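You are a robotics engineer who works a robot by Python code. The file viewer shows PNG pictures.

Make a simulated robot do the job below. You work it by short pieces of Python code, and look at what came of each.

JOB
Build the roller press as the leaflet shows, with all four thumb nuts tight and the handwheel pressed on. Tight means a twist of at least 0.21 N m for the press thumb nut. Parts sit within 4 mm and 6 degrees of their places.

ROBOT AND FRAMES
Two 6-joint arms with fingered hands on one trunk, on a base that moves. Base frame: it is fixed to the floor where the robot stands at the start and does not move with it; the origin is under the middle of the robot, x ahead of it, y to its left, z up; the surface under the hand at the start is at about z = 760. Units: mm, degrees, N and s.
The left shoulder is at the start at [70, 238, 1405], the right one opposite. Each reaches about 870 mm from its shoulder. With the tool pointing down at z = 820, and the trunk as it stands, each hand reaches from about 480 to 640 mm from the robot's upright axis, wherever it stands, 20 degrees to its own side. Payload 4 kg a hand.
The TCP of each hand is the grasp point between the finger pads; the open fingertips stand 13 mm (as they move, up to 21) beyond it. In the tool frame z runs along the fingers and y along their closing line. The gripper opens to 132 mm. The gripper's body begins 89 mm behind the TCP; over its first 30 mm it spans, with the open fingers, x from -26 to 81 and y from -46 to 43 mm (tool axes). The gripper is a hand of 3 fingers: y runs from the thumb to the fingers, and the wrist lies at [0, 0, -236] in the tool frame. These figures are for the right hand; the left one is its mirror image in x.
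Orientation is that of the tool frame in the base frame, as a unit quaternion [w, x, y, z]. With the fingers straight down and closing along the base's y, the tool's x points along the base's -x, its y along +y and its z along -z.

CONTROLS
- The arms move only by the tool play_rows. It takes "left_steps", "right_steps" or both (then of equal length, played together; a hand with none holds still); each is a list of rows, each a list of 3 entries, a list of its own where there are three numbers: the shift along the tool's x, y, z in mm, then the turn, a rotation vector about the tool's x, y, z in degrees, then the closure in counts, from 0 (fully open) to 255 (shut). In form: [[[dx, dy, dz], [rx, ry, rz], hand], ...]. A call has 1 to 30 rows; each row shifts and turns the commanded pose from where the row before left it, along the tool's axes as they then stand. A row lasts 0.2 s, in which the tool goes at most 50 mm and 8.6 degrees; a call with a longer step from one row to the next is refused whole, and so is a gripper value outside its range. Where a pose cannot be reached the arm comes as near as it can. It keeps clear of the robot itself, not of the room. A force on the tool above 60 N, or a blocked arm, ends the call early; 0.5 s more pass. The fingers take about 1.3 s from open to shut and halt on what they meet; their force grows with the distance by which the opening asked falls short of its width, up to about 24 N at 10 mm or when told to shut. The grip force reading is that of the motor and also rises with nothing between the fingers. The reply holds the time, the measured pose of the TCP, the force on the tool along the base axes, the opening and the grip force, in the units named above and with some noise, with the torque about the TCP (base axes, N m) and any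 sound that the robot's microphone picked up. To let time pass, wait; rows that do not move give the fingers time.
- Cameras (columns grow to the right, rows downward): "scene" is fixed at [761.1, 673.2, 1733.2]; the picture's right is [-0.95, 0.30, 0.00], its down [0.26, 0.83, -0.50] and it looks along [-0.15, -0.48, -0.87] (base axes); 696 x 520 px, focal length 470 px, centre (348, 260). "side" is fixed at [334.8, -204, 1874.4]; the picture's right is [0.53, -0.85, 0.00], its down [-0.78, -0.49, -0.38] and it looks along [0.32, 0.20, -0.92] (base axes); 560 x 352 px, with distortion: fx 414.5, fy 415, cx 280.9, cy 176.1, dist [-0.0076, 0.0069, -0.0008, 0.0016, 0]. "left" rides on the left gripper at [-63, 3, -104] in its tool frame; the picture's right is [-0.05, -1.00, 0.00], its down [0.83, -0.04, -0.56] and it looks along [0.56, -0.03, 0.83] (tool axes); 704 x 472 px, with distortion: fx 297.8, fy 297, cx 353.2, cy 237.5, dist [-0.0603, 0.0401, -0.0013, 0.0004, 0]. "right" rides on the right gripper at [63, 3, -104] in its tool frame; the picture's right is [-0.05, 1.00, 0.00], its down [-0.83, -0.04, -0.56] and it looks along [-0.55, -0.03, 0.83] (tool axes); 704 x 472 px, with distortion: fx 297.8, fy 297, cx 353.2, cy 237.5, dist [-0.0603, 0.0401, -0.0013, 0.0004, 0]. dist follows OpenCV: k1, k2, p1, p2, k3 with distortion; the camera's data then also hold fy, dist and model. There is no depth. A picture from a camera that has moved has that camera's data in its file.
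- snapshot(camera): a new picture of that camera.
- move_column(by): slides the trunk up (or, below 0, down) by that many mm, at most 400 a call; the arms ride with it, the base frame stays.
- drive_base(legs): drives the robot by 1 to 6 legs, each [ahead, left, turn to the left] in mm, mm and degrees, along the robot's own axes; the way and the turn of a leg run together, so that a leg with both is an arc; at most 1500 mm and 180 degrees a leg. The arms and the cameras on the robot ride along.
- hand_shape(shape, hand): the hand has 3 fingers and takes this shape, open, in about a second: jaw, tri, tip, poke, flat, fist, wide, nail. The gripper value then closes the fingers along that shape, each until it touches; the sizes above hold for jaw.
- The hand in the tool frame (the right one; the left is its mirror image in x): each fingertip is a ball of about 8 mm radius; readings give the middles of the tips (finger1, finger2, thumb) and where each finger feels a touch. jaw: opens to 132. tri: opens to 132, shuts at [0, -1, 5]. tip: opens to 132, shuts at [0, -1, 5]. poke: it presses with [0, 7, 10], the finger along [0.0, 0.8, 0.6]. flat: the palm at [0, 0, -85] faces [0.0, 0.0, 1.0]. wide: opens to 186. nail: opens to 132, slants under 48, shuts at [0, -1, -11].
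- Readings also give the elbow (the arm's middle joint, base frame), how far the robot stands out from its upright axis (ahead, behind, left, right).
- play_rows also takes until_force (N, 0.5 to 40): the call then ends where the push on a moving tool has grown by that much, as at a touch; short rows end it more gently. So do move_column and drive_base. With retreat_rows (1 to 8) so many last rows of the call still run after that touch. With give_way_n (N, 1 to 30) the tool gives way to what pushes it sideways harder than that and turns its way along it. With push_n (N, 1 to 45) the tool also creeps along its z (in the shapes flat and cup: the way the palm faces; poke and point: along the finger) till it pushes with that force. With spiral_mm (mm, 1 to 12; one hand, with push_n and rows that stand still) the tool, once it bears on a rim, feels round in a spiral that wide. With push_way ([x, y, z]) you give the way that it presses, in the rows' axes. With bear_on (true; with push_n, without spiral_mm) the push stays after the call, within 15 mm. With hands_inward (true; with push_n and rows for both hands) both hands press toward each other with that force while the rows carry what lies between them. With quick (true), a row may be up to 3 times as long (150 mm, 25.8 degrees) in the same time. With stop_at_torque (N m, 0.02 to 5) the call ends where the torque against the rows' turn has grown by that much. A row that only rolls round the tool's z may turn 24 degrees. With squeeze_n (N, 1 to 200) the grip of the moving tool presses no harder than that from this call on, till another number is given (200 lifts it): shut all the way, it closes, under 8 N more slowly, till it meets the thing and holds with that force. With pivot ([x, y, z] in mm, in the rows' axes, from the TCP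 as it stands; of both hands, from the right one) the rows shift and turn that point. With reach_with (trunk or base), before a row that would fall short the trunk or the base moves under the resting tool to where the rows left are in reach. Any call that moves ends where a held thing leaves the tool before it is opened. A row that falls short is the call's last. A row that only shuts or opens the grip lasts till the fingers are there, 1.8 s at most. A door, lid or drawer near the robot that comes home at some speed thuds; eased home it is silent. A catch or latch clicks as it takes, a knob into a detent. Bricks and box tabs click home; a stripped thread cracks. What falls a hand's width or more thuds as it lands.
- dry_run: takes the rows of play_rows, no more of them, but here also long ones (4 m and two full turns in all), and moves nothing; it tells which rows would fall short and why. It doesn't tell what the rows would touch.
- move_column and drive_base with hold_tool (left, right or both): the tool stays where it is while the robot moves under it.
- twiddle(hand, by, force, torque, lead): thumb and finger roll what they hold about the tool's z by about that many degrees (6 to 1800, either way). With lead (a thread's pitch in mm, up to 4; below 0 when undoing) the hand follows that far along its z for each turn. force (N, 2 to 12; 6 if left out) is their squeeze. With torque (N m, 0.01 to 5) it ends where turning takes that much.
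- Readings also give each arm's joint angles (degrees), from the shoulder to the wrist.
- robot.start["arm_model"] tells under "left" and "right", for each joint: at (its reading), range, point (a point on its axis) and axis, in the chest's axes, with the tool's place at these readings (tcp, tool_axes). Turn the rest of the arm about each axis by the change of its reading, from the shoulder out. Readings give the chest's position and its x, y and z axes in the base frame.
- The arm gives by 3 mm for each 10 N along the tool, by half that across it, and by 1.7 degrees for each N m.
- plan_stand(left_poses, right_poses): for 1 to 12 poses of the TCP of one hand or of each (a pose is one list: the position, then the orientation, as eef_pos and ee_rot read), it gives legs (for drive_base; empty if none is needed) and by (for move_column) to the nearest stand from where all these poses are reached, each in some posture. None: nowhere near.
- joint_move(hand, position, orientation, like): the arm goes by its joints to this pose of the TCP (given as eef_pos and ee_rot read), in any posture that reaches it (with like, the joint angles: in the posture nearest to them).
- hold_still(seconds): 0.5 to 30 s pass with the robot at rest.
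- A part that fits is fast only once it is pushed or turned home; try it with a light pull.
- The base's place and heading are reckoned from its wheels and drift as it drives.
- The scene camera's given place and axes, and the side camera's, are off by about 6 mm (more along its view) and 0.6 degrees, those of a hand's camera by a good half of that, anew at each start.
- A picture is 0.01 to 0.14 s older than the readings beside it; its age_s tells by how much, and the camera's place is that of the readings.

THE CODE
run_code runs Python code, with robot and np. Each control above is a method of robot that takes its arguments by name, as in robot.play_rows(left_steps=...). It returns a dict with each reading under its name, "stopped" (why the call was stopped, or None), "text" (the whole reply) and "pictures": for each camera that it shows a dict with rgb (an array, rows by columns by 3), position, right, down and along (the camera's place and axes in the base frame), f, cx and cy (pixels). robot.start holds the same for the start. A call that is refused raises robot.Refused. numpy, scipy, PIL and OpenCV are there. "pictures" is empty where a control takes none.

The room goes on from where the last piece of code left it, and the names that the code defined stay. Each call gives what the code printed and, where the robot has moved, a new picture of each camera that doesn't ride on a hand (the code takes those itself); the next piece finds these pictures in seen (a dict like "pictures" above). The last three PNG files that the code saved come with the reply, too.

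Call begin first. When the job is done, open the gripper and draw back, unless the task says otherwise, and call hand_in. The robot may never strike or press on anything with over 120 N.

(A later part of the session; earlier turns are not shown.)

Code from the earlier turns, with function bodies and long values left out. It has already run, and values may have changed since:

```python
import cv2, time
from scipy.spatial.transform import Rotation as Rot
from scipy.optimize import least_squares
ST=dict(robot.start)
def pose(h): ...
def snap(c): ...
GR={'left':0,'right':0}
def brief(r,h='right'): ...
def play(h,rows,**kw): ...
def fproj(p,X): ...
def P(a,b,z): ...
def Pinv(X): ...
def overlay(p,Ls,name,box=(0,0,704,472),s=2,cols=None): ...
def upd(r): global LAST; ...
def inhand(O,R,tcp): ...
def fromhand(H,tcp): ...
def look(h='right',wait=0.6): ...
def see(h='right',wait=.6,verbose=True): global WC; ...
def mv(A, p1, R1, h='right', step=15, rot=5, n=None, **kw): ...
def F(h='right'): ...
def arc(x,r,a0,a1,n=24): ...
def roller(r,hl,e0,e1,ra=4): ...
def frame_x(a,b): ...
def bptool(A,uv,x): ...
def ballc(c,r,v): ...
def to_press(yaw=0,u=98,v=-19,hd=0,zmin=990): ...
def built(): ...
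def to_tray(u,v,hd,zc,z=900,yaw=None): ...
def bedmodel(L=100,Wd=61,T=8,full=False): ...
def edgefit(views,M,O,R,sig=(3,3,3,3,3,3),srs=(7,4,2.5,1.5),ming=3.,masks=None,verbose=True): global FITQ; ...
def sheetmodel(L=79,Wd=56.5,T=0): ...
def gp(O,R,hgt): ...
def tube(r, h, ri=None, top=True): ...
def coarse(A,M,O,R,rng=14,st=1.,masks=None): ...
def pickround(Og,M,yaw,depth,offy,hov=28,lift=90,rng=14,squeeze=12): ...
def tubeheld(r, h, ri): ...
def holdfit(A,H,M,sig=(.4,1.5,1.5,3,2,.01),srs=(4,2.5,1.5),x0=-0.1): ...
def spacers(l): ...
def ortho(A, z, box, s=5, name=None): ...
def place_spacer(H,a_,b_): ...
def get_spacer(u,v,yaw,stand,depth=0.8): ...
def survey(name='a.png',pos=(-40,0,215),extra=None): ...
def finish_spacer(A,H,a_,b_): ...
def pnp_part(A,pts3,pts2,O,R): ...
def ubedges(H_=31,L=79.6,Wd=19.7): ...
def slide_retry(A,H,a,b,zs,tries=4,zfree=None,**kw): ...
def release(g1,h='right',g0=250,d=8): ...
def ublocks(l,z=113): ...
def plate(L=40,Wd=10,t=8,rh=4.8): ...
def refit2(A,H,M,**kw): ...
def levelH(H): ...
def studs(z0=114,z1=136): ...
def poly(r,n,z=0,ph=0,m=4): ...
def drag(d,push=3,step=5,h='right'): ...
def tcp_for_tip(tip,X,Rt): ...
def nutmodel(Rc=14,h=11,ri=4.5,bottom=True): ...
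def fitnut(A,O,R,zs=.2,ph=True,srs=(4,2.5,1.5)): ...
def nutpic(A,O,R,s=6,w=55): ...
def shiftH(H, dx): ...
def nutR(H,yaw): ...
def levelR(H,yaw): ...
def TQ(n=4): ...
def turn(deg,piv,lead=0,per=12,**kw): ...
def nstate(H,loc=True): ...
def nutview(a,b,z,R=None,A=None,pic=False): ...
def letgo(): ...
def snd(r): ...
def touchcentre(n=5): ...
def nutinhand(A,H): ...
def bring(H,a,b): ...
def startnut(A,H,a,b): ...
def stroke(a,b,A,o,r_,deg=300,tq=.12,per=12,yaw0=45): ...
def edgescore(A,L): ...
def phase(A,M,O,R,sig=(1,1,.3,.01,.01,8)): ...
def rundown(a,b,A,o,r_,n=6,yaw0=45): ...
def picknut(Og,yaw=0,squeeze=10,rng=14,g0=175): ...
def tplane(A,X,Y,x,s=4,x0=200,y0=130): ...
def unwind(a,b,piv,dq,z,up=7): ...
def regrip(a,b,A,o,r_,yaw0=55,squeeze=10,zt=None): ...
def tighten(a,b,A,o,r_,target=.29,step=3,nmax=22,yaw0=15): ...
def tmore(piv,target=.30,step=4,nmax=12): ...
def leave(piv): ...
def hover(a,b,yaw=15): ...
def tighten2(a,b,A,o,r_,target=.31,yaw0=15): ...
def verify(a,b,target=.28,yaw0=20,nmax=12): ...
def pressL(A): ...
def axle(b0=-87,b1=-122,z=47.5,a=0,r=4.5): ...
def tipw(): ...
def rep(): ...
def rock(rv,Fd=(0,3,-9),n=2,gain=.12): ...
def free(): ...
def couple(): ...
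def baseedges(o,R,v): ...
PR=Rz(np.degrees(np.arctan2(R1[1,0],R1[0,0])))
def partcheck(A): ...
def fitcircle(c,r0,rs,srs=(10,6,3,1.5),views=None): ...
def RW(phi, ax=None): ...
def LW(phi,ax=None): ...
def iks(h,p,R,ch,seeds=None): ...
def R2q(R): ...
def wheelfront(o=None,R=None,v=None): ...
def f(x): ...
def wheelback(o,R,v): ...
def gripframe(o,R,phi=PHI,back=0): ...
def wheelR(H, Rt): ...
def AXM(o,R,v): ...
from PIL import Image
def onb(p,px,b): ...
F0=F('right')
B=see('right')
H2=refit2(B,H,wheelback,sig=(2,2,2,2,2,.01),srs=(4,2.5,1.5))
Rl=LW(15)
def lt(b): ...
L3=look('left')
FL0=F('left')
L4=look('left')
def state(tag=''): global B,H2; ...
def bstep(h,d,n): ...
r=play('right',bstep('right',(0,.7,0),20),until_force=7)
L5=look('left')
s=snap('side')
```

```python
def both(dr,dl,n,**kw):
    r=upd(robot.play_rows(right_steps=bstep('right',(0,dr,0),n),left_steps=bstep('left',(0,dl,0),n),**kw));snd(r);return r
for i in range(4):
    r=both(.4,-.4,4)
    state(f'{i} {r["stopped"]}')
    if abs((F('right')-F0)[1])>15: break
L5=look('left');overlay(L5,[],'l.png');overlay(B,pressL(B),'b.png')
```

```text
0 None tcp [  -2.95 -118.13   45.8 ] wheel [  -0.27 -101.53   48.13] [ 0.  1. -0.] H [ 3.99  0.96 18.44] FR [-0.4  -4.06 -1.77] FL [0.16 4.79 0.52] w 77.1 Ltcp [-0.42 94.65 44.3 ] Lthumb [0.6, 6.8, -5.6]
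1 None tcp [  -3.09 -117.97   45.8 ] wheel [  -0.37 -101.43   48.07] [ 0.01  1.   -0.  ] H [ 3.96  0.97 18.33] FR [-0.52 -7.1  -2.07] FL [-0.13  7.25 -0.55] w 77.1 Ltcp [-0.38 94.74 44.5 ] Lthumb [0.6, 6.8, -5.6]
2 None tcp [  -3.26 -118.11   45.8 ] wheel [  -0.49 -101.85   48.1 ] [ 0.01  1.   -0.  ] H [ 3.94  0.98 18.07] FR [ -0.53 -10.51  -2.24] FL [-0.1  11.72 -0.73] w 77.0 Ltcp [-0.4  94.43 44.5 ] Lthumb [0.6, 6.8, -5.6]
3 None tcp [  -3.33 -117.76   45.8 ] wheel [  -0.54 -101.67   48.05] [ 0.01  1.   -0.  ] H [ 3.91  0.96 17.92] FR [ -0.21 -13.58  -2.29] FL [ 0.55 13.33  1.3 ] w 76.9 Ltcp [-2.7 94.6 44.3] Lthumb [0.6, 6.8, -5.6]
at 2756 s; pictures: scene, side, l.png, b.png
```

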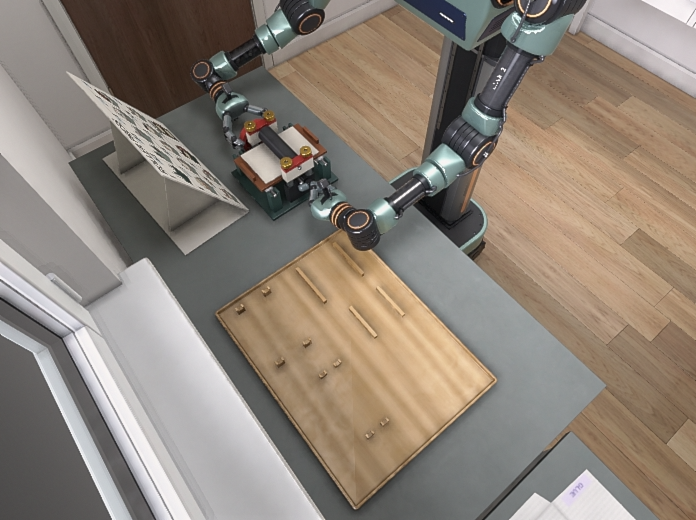

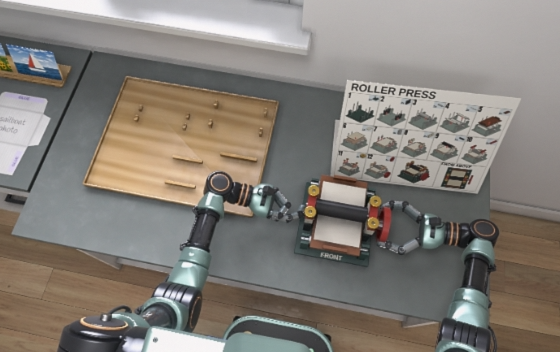

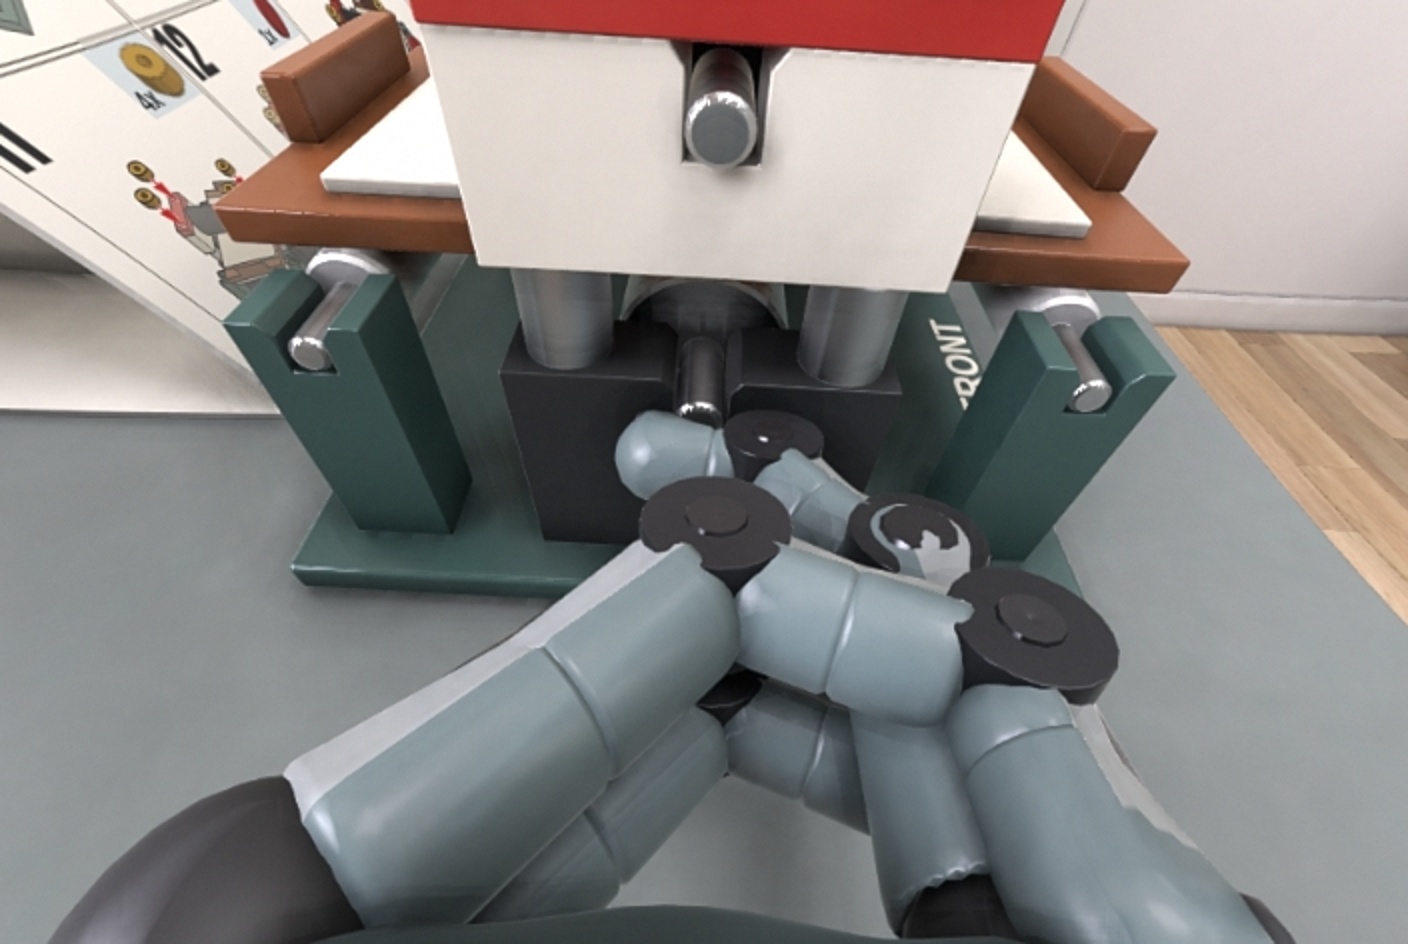

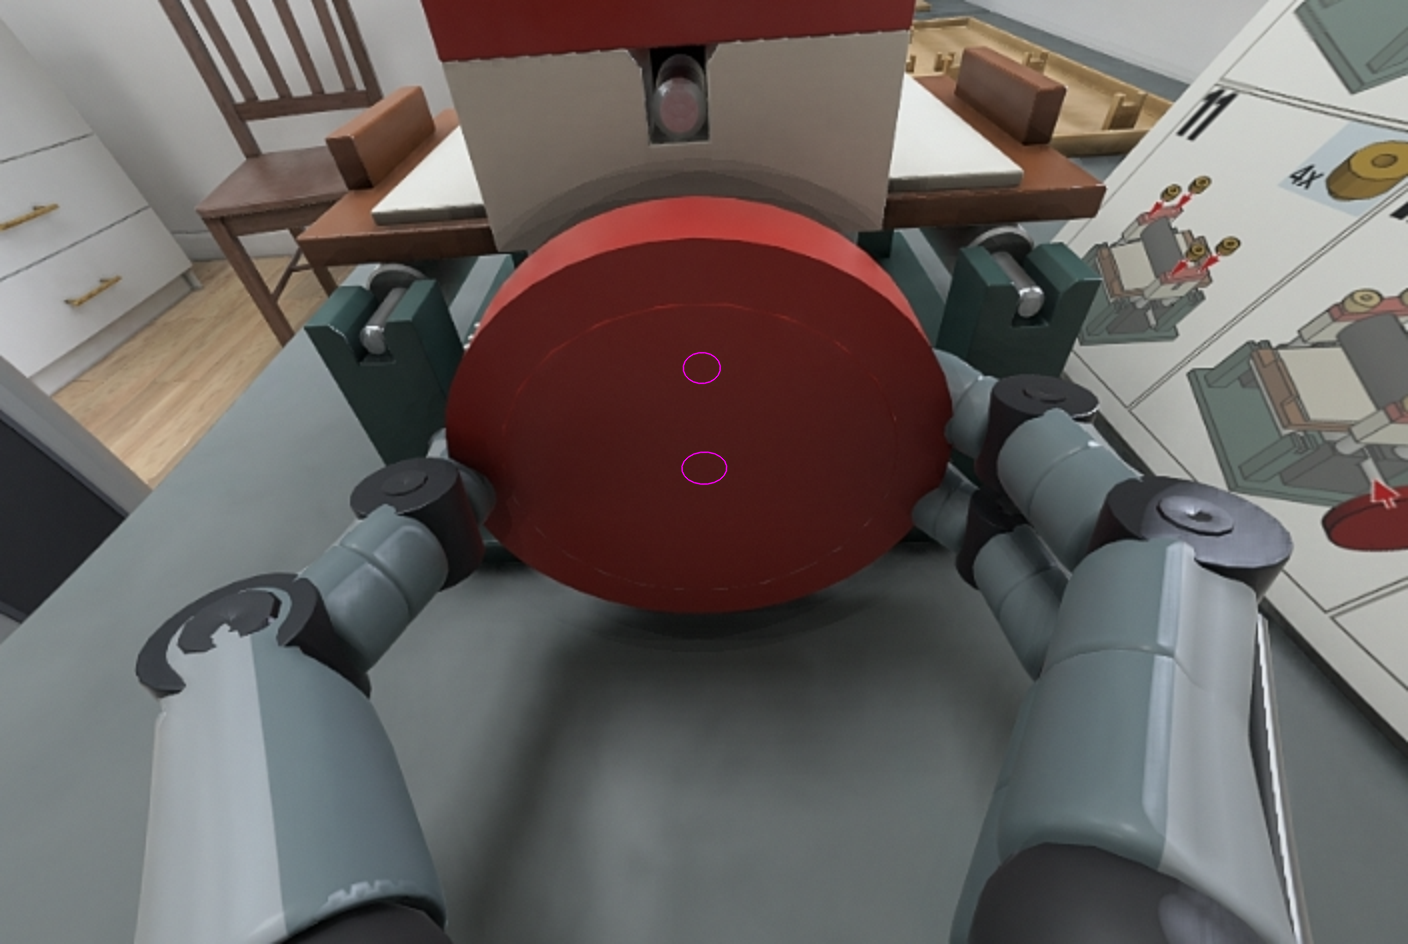

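```python
print(ST['left_touch'])
for i in range(2):
    r=both(.4,-.4,4)
    state(f'{i} {r["stopped"]}');print(ST['left_touch'])
    if abs((F('right')-F0)[1])>19: break
f=abs((F('right')-F0)[1]);fl=abs((F('left')-FL0)[1]);print(f,fl)
r=both(-f*.45/10,fl*.45/10,10);state('relaxed')
```

```text
[None, None, [-2.6, 4.0, 1.1]]
0 None tcp [  -3.33 -117.76   47.1 ] wheel [  -0.54 -101.68   48.01] [ 0.01  1.   -0.  ] H [ 3.9   0.98 17.56] FR [ -0.41 -18.96  -2.13] FL [ 0.38 18.14  1.89] w 76.8 Ltcp [-1.42 93.76 43.9 ] Lthumb [0.6, 6.8, -5.6]
[None, None, [-3.1, 4.3, 2.6]]
1 None tcp [  -2.76 -117.67   47.1 ] wheel [  -0.13 -101.89   48.07] [ 0.01  1.   -0.  ] H [ 3.91  0.88 17.38] FR [ -0.83 -21.25  -1.67] FL [ 1.01 21.68  2.04] w 76.4 Ltcp [-1.7  93.33 43.8 ] Lthumb [0.6, 6.8, -5.6]
[None, None, [-3.0, 4.5, 1.5]]
21.248848981641572 21.684771236766963
relaxed tcp [  -3.15 -118.37   46.8 ] wheel [  -0.24 -102.05   48.21] [ 0.  1. -0.] H [ 4.    0.91 18.19] FR [-0.2  -3.77 -2.69] FL [4.02 3.66 1.18] w 76.8 Ltcp [ 1.14 94.24 45.4 ] Lthumb [-0.5, 5.5, -5.1]
at 2762 s; pictures: scene, side
```

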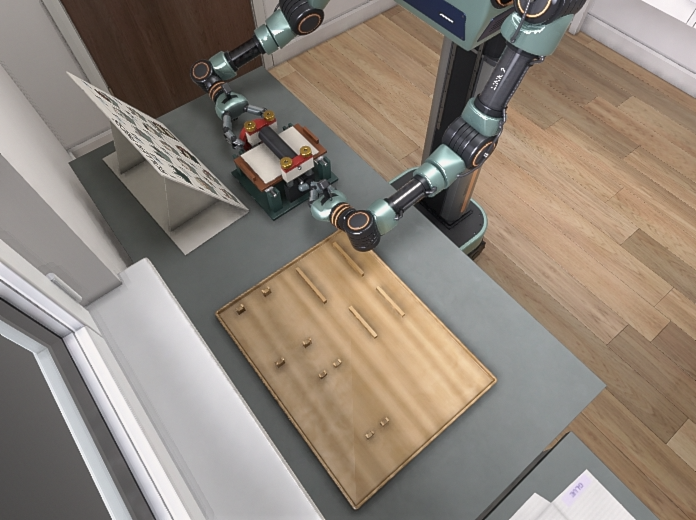

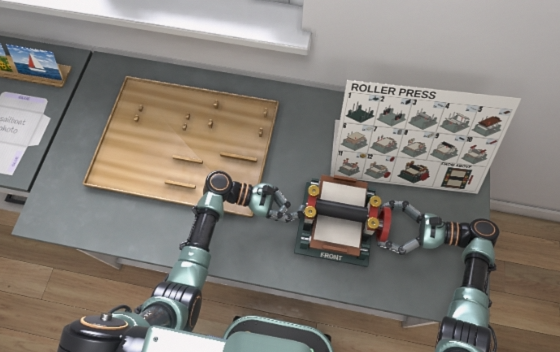

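```python
r=play('left',bstep('left',(0,1.5,0),12),until_force=9);brief(r,'left')
state('left off')
L6=look('left')
r=play('right',bstep('right',(0,-.4,0),8),until_force=8);brief(r);snd(r)
state('pull1')
L7=look('left')
I=Image.new('RGB',(1280,480))
for i,l in enumerate((L6,L7)): I.paste(Image.fromarray(l['rgb']).crop((290,125,410,215)).resize((640,480),Image.BICUBIC),(640*i,0))
I.save('l.png')
```

```text
t=2764.8 stop=None p=[644.1 -53.6 815.7] uvz=[ 580.63 -283.91  815.7 ] F=[0.7, 0.3, 0.6] T=[-0.01, -0.02, -0.02] w=0.1 g=0.1
   right_touch [[10.4, 43.8, 4.8], [-9.7, 46.2, 2.9], [1.1, -45.0, 2.4]]
left off tcp [  -3.82 -118.43   46.6 ] wheel [  -0.01 -101.23   48.3 ] [ 0.  1. -0.] H [ 3.98  0.93 18.27] FR [-0.36 -2.81 -3.37] FL [0.14 0.05 0.14] w 76.8 Ltcp [ -1.58 110.75  42.5 ] Lthumb [-0.5, 5.5, -5.1]
t=2767.9 stop=None p=[ 730.4 -268.8  819.1] uvz=[ 582.87 -515.76  819.1 ] F=[0.0, 2.4, -4.4] T=[0.04, 0.03, 0.04] w=76.8 g=24.0
   right_touch [[11.1, 44.1, 5.1], [-10.5, 45.7, 3.9], [1.6, -44.7, 1.6]]
pull1 tcp [  -2.17 -121.03   46.  ] wheel [   0.08 -103.63   48.1 ] [0. 1. 0.] H [ 4.08  0.95 18.42] FR [-0.29  1.41 -2.12] FL [-0.16  0.68 -0.17] w 76.8 Ltcp [ -1.52 111.16  42.6 ] Lthumb [-0.5, 5.5, -5.1]
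at 2769 s; pictures: scene, side, l.png
```

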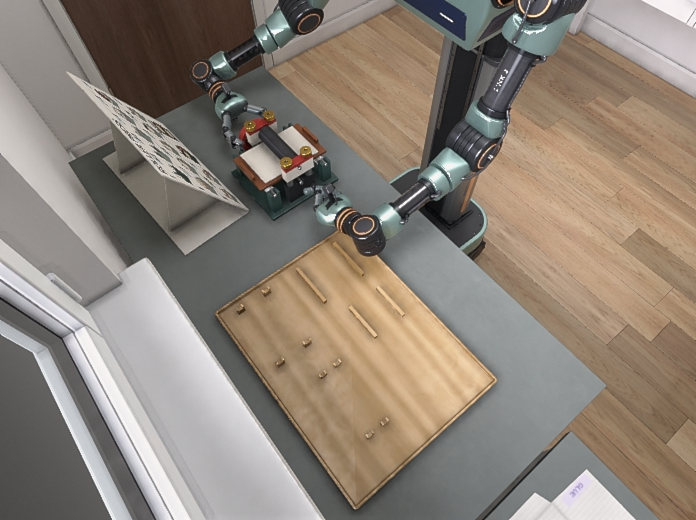

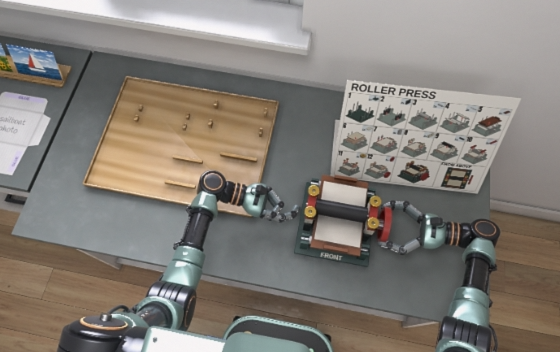

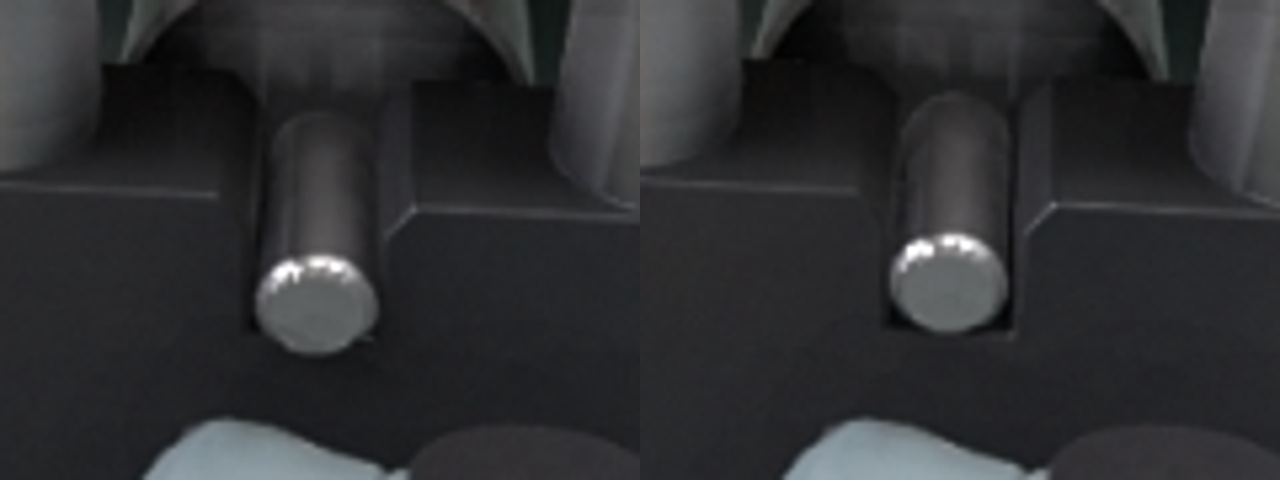

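```python
for i in range(3):
    r=play('right',bstep('right',(0,-.4,0),4),until_force=5);snd(r)
    state(f'pull {r["stopped"]}')
    if (F('right')-F0)[1]>4.5: break
L8=look('left')
I=Image.new('RGB',(1280,480))
for i,l in enumerate((L7,L8)): I.paste(Image.fromarray(l['rgb']).crop((290,125,410,215)).resize((640,480),Image.BICUBIC),(640*i,0))
I.save('l.png')
```

```text
pull None tcp [  -3.36 -121.85   46.8 ] wheel [   0.05 -104.98   48.13] [0.01 1.   0.  ] H [ 4.12  0.98 18.42] FR [ 0.47  1.57 -1.96] FL [ 0.55  0.23 -0.48] w 76.8 Ltcp [ -1.62 111.2   42.6 ] Lthumb [-0.5, 5.5, -5.1]
pull None tcp [  -2.64 -123.     46.8 ] wheel [  -0.17 -106.09   47.97] [ 0.01  1.   -0.  ] H [ 4.12  1.   18.49] FR [-0.31  1.68 -1.52] FL [-0.04 -0.26 -0.05] w 76.9 Ltcp [ -1.58 111.29  42.6 ] Lthumb [-0.5, 5.5, -5.1]
pull None tcp [  -2.4  -123.21   46.8 ] wheel [  -0.03 -106.13   47.94] [ 0.01  1.   -0.  ] H [ 4.12  0.96 18.71] FR [-0.61  5.33 -1.41] FL [ 0.    0.   -0.08] w 76.9 Ltcp [ -1.13 113.48  43.3 ] Lthumb [-0.5, 5.5, -5.1]
at 2775 s; pictures: scene, side, l.png
```

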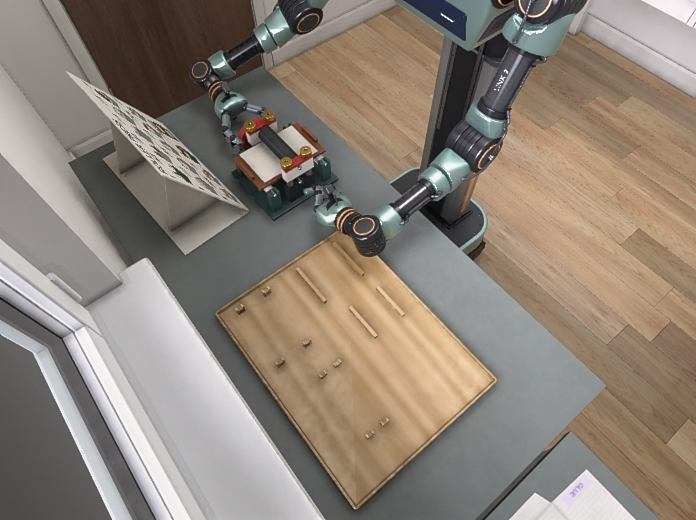

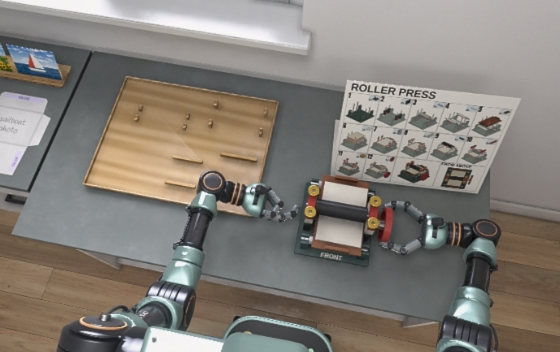

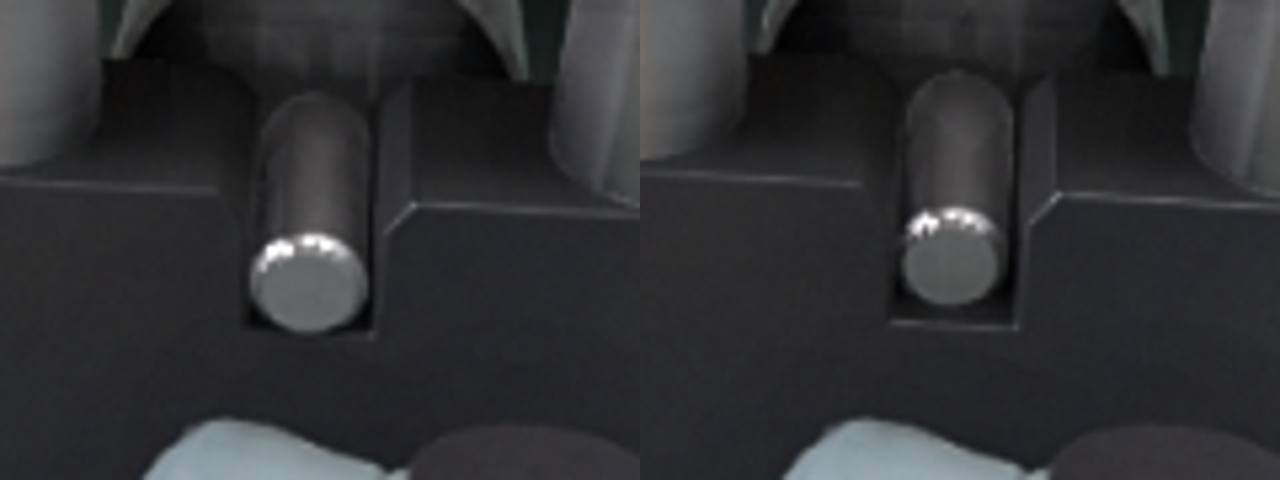

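```python
def wb(): return Pinv(fromhand(H2,B['tcp'])[0])[1]
r=play('right',bstep('right',(0,.4,-.06),8),until_force=9);state('back')
for i in range(4):
    e=-103.7-wb()
    if abs(e)<.5: break
    r=play('right',bstep('right',(0,e/3,0),3),until_force=6);state('adj')
overlay(B,pressL(B),'b.png')
```

```text
back tcp [  -2.29 -122.93   46.6 ] wheel [   0.18 -106.16   47.92] [ 0.  1. -0.] H [ 4.28  0.96 18.36] FR [-0.69 -0.22  2.04] FL [-0.26  0.29  0.13] w 76.8 Ltcp [ -1.39 112.83  43.3 ] Lthumb [-0.5, 5.5, -5.1]
adj tcp [  -2.77 -123.59   46.7 ] wheel [  -0.04 -105.61   48.14] [ 0.01  1.   -0.  ] H [ 4.27  0.95 18.25] FR [-0.42 -3.1   2.7 ] FL [ 0.02 -0.04 -0.23] w 76.8 Ltcp [ -1.56 109.99  43.9 ] Lthumb [-0.5, 5.5, -5.1]
adj tcp [  -1.73 -120.46   46.6 ] wheel [   0.44 -103.56   48.08] [ 0.  1. -0.] H [ 4.2   0.93 18.25] FR [-0.3  -3.09  1.04] FL [-0.05  0.09  0.19] w 76.8 Ltcp [ -1.34 110.01  44.  ] Lthumb [-0.5, 5.5, -5.1]
at 2780 s; pictures: scene, side, b.png
```

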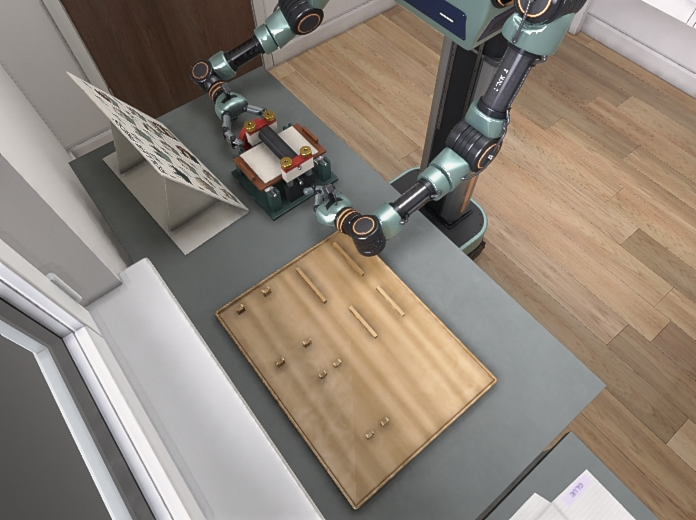

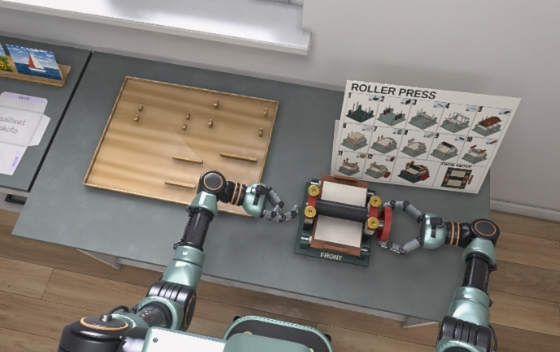

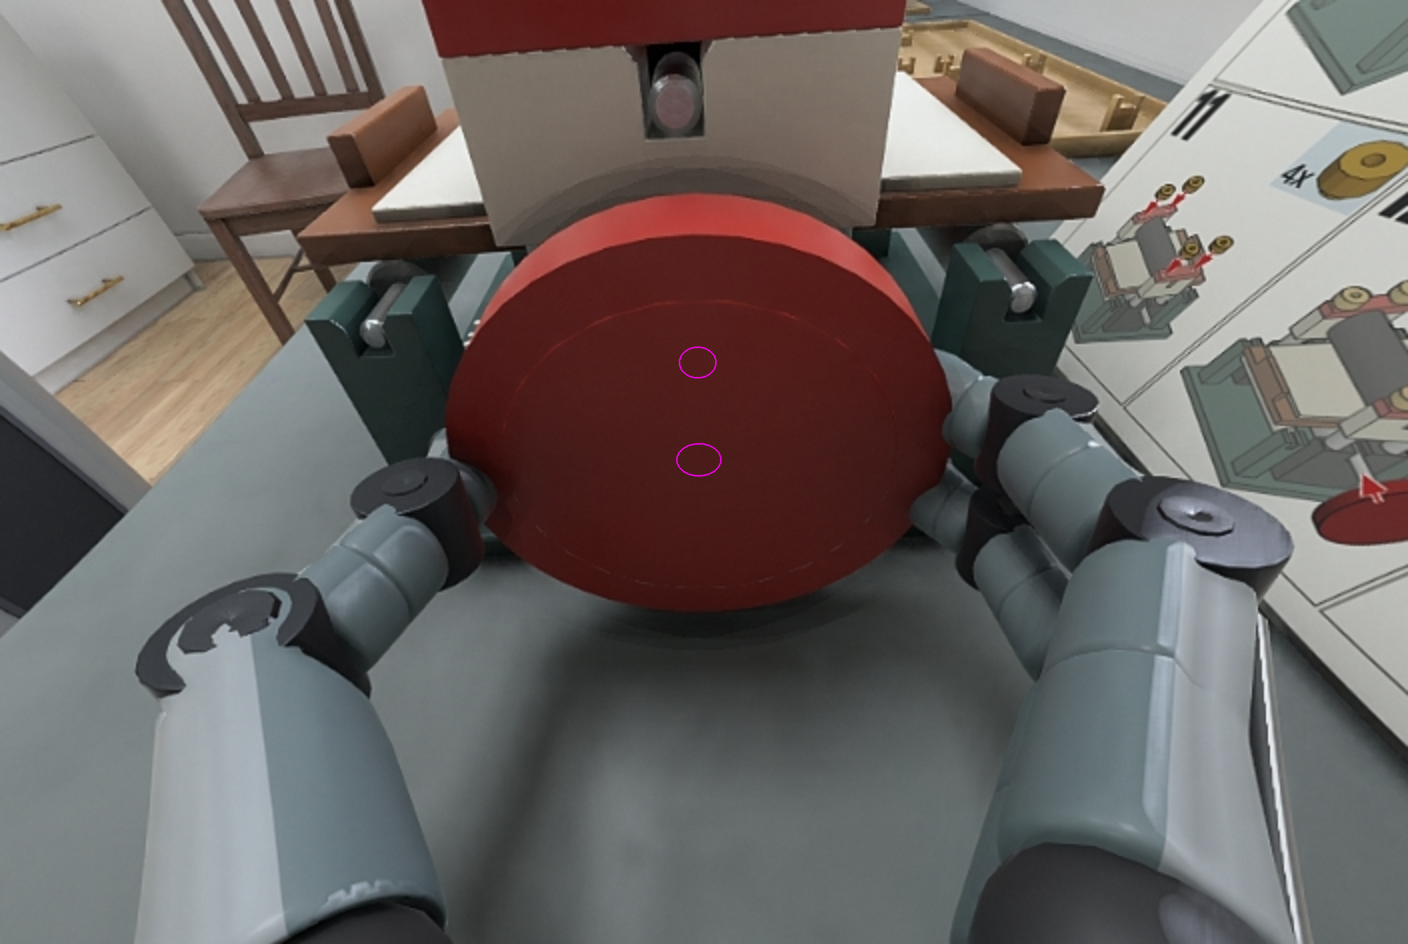

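```python
L9=look('left');overlay(L9,[],'l.png')
```

```text
at 2781 s; pictures: scene, side, l.png
```

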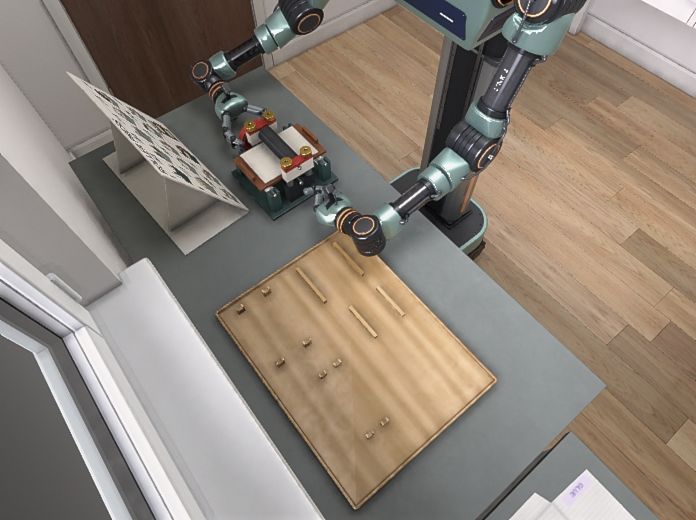

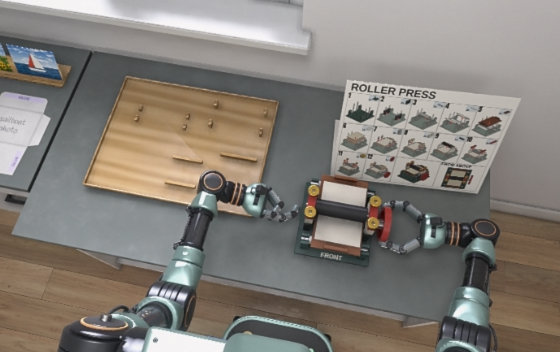

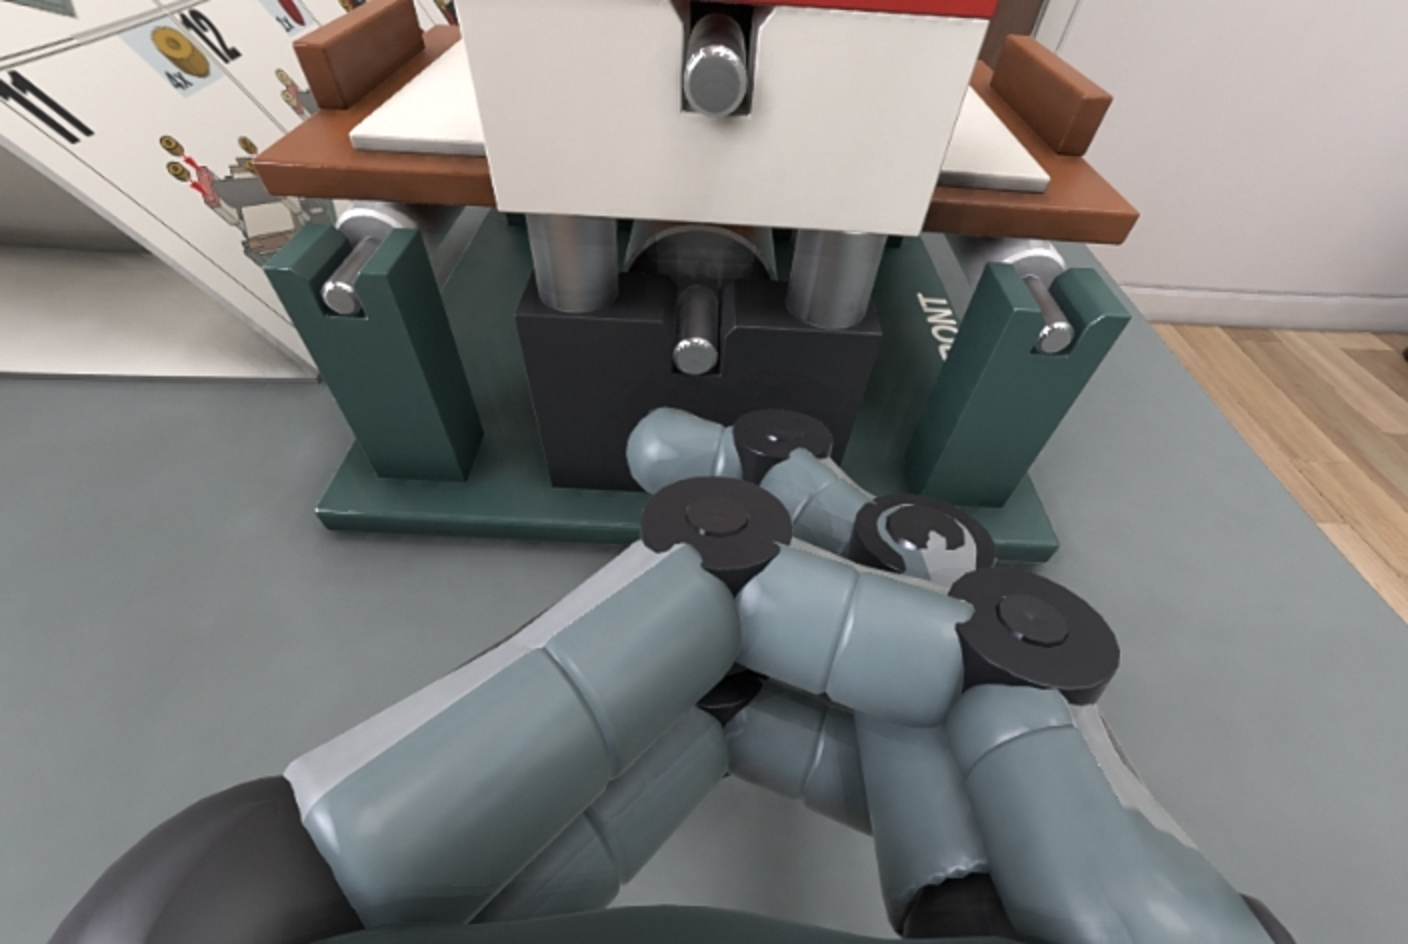

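```python
fixed=[((260,292),87),((378,294),87),((1036,334),87),((1136,342),87),((494,236),87),((921,261),87),((514,338),87),((882,358),87),((312,530),99),((1060,566),99),((374,496),87),((463,499),87),((548,504),87),((681,140),87),((752,143),87),((452,15),87),((994,48),87)]
bedp=[((248,186),62.9),((262,218),62.9),((1148,238),62.9),((1131,266),62.9)]
shp=[((347,158),55),((1057,203),55)]
def track(A,Bv,pts):
    a=cv2.cvtColor(A['rgb'],cv2.COLOR_RGB2GRAY);b=cv2.cvtColor(Bv['rgb'],cv2.COLOR_RGB2GRAY)
    p0=np.array([[(x+.5)/2-.5,(y+.5)/2-.5] for (x,y),_ in pts],np.float32)
    X=np.array([P(*onb(A,tuple(p),bb)) for p,(_,bb) in zip(p0,pts)])
    g=fproj(Bv,X).astype(np.float32)
    p1,st,er=cv2.calcOpticalFlowPyrLK(a,b,p0,g.copy(),winSize=(13,13),maxLevel=1,flags=cv2.OPTFLOW_USE_INITIAL_FLOW)
    return X,p1
def bedshift(Lx,ref=None):
    ref=L3 if ref is None else ref
    X,p=track(ref,Lx,fixed);c=X.mean(0)
    def T(x,X): return (X-c)@Rot.from_rotvec(x[3:]/100).as_matrix().T+c+x[:3]
    s=least_squares(lambda x:(fproj(Lx,T(x,X))-p).ravel(),np.zeros(6),loss='soft_l1',f_scale=.3);print('res',np.abs(s.fun).round(1).max(),np.median(np.abs(s.fun)).round(2))
    for n,pts in(('bed',bedp),('sheet',shp)):
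        Y,q=track(ref,Lx,pts)
        t=least_squares(lambda d:(fproj(Lx,T(s.x,Y+PR@np.r_[d,0]))-q).ravel(),np.zeros(2));print(n,t.x,np.abs(t.fun).max().round(2))
for l in (L4,L6,L7,L8,L9): bedshift(l)
```

```text
res 66.6 0.55
bed [2.82 1.  ] 23.08
sheet [ 0.18 -0.76] 0.2
res 7.3 0.18
bed [-1.02  0.31] 4.52
sheet [-0.17  0.33] 0.39
res 6.0 0.14
bed [-1.1  -2.33] 9.41
sheet [ 0.41 -1.89] 0.44
res 5.2 0.17
bed [-2.28 -4.3 ] 19.7
sheet [ 0.61 -4.6 ] 0.28
res 5.9 0.24
bed [-1.39 -2.2 ] 12.2
sheet [ 0.67 -2.3 ] 0.61
at 2781 s; pictures: none, as the robot has not moved
```

```python
for i in range(4):
    e=-101.7-wb()
    if e<.4: break
    r=play('right',bstep('right',(0,min(e,1.5)/3,0),3),until_force=4);state(f'adj {r["stopped"]}')
    L10=look('left');bedshift(L10)
    if (F('right')-F0)[1]<-6: break
overlay(B,pressL(B),'b.png');overlay(L10,[],'l.png')
```

```text
adj None tcp [  -2.69 -118.56   45.8 ] wheel [   0.39 -102.03   48.06] [ 0.  1. -0.] H [ 4.27  0.95 18.23] FR [-0.18 -3.64  2.48] FL [ 0.22 -0.06 -0.18] w 76.8 Ltcp [ -1.42 109.82  44.  ] Lthumb [-0.5, 5.5, -5.1]
res 8.6 0.21
bed [-0.97 -1.29] 7.92
sheet [0.75 0.05] 0.27
at 2783 s; pictures: scene, side, b.png, l.png
```

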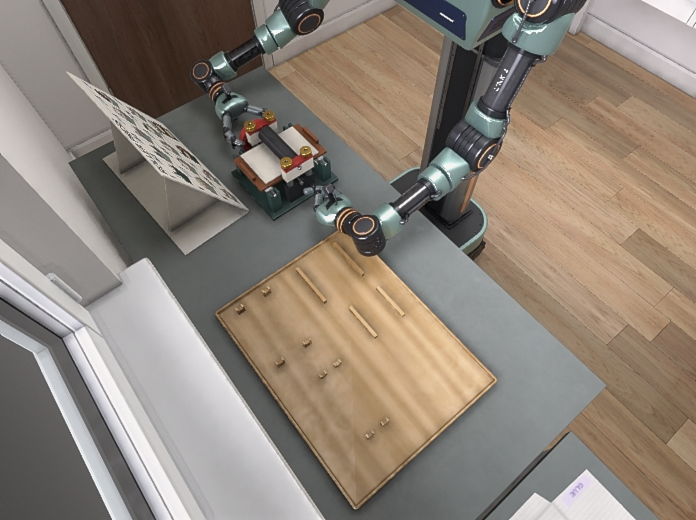

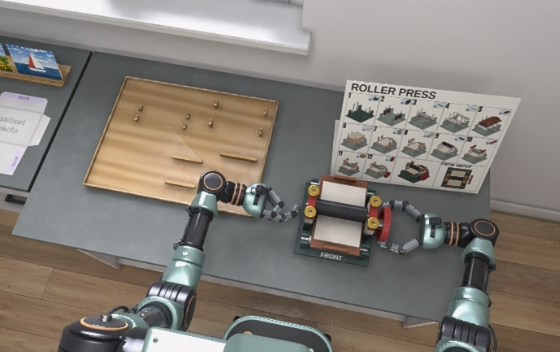

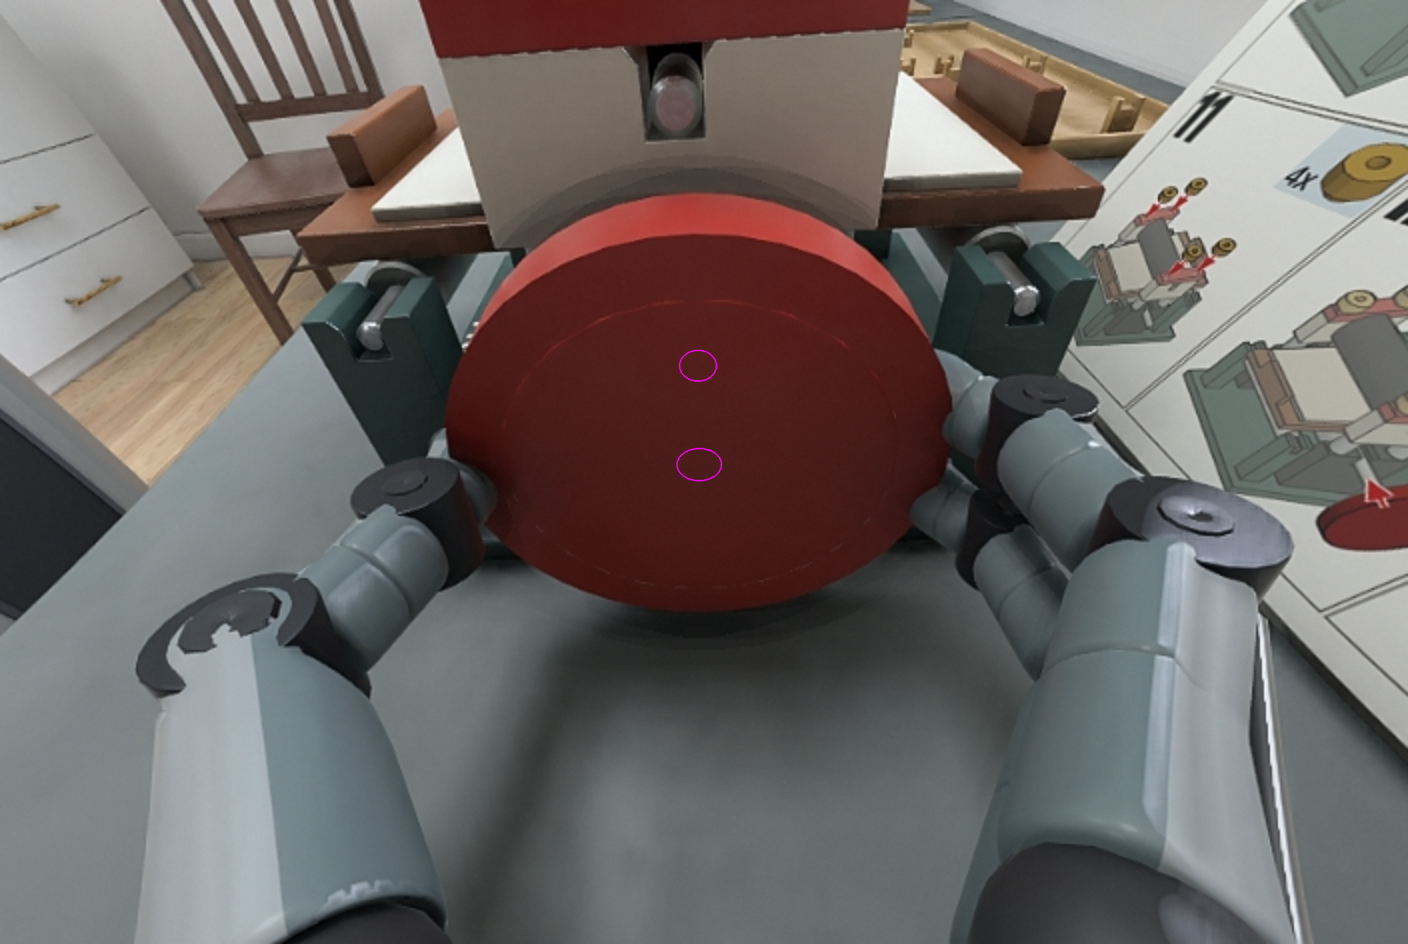

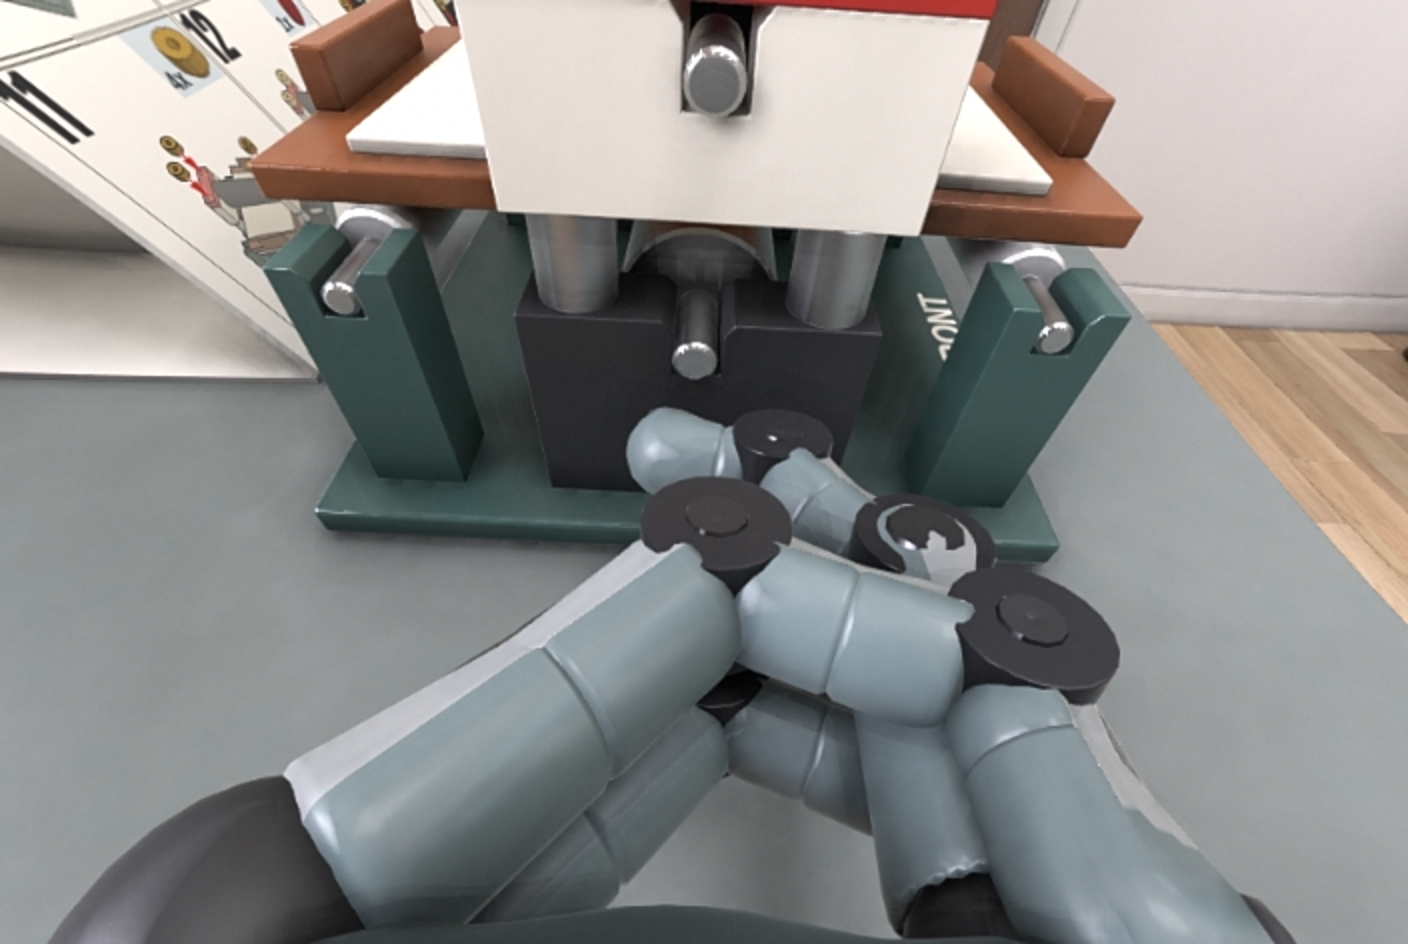

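```python
r=play('right',[[[0,0,0],[0,0,0],g] for g in [200,150,120,105,97,90,84,78,72,66,60,54,48,42,36,30,30]]);brief(r);snd(r)
B=see('right');overlay(B,pressL(B),'b.png')
o,r_=edgefit(B,wheelback,*fromhand(H2,B['tcp']),sig=(2,2,2,2,2,.01),srs=(4,2.5,1.5));print(Pinv(o),r_[:,2]@PR);WO=(o,r_)
```

```text
t=2789.0 stop=None p=[ 728.5 -265.8  821.5] uvz=[ 582.18 -512.27  821.5 ] F=[-0.3, -0.3, 0.2] T=[0.01, -0.02, 0.02] w=116.0 g=0.0
locate n 15 med 0.04 shift at tcp [ 2.   -2.02 -0.14] rot [-0.02 -0.06  0.35]
fit [-0.44  0.6  -1.45  0.16 -0.09  0.  ] n 121 med 0.22
[   0.73 -102.03   48.21] [0. 1. 0.]
at 2790 s; pictures: scene, side, b.png
```

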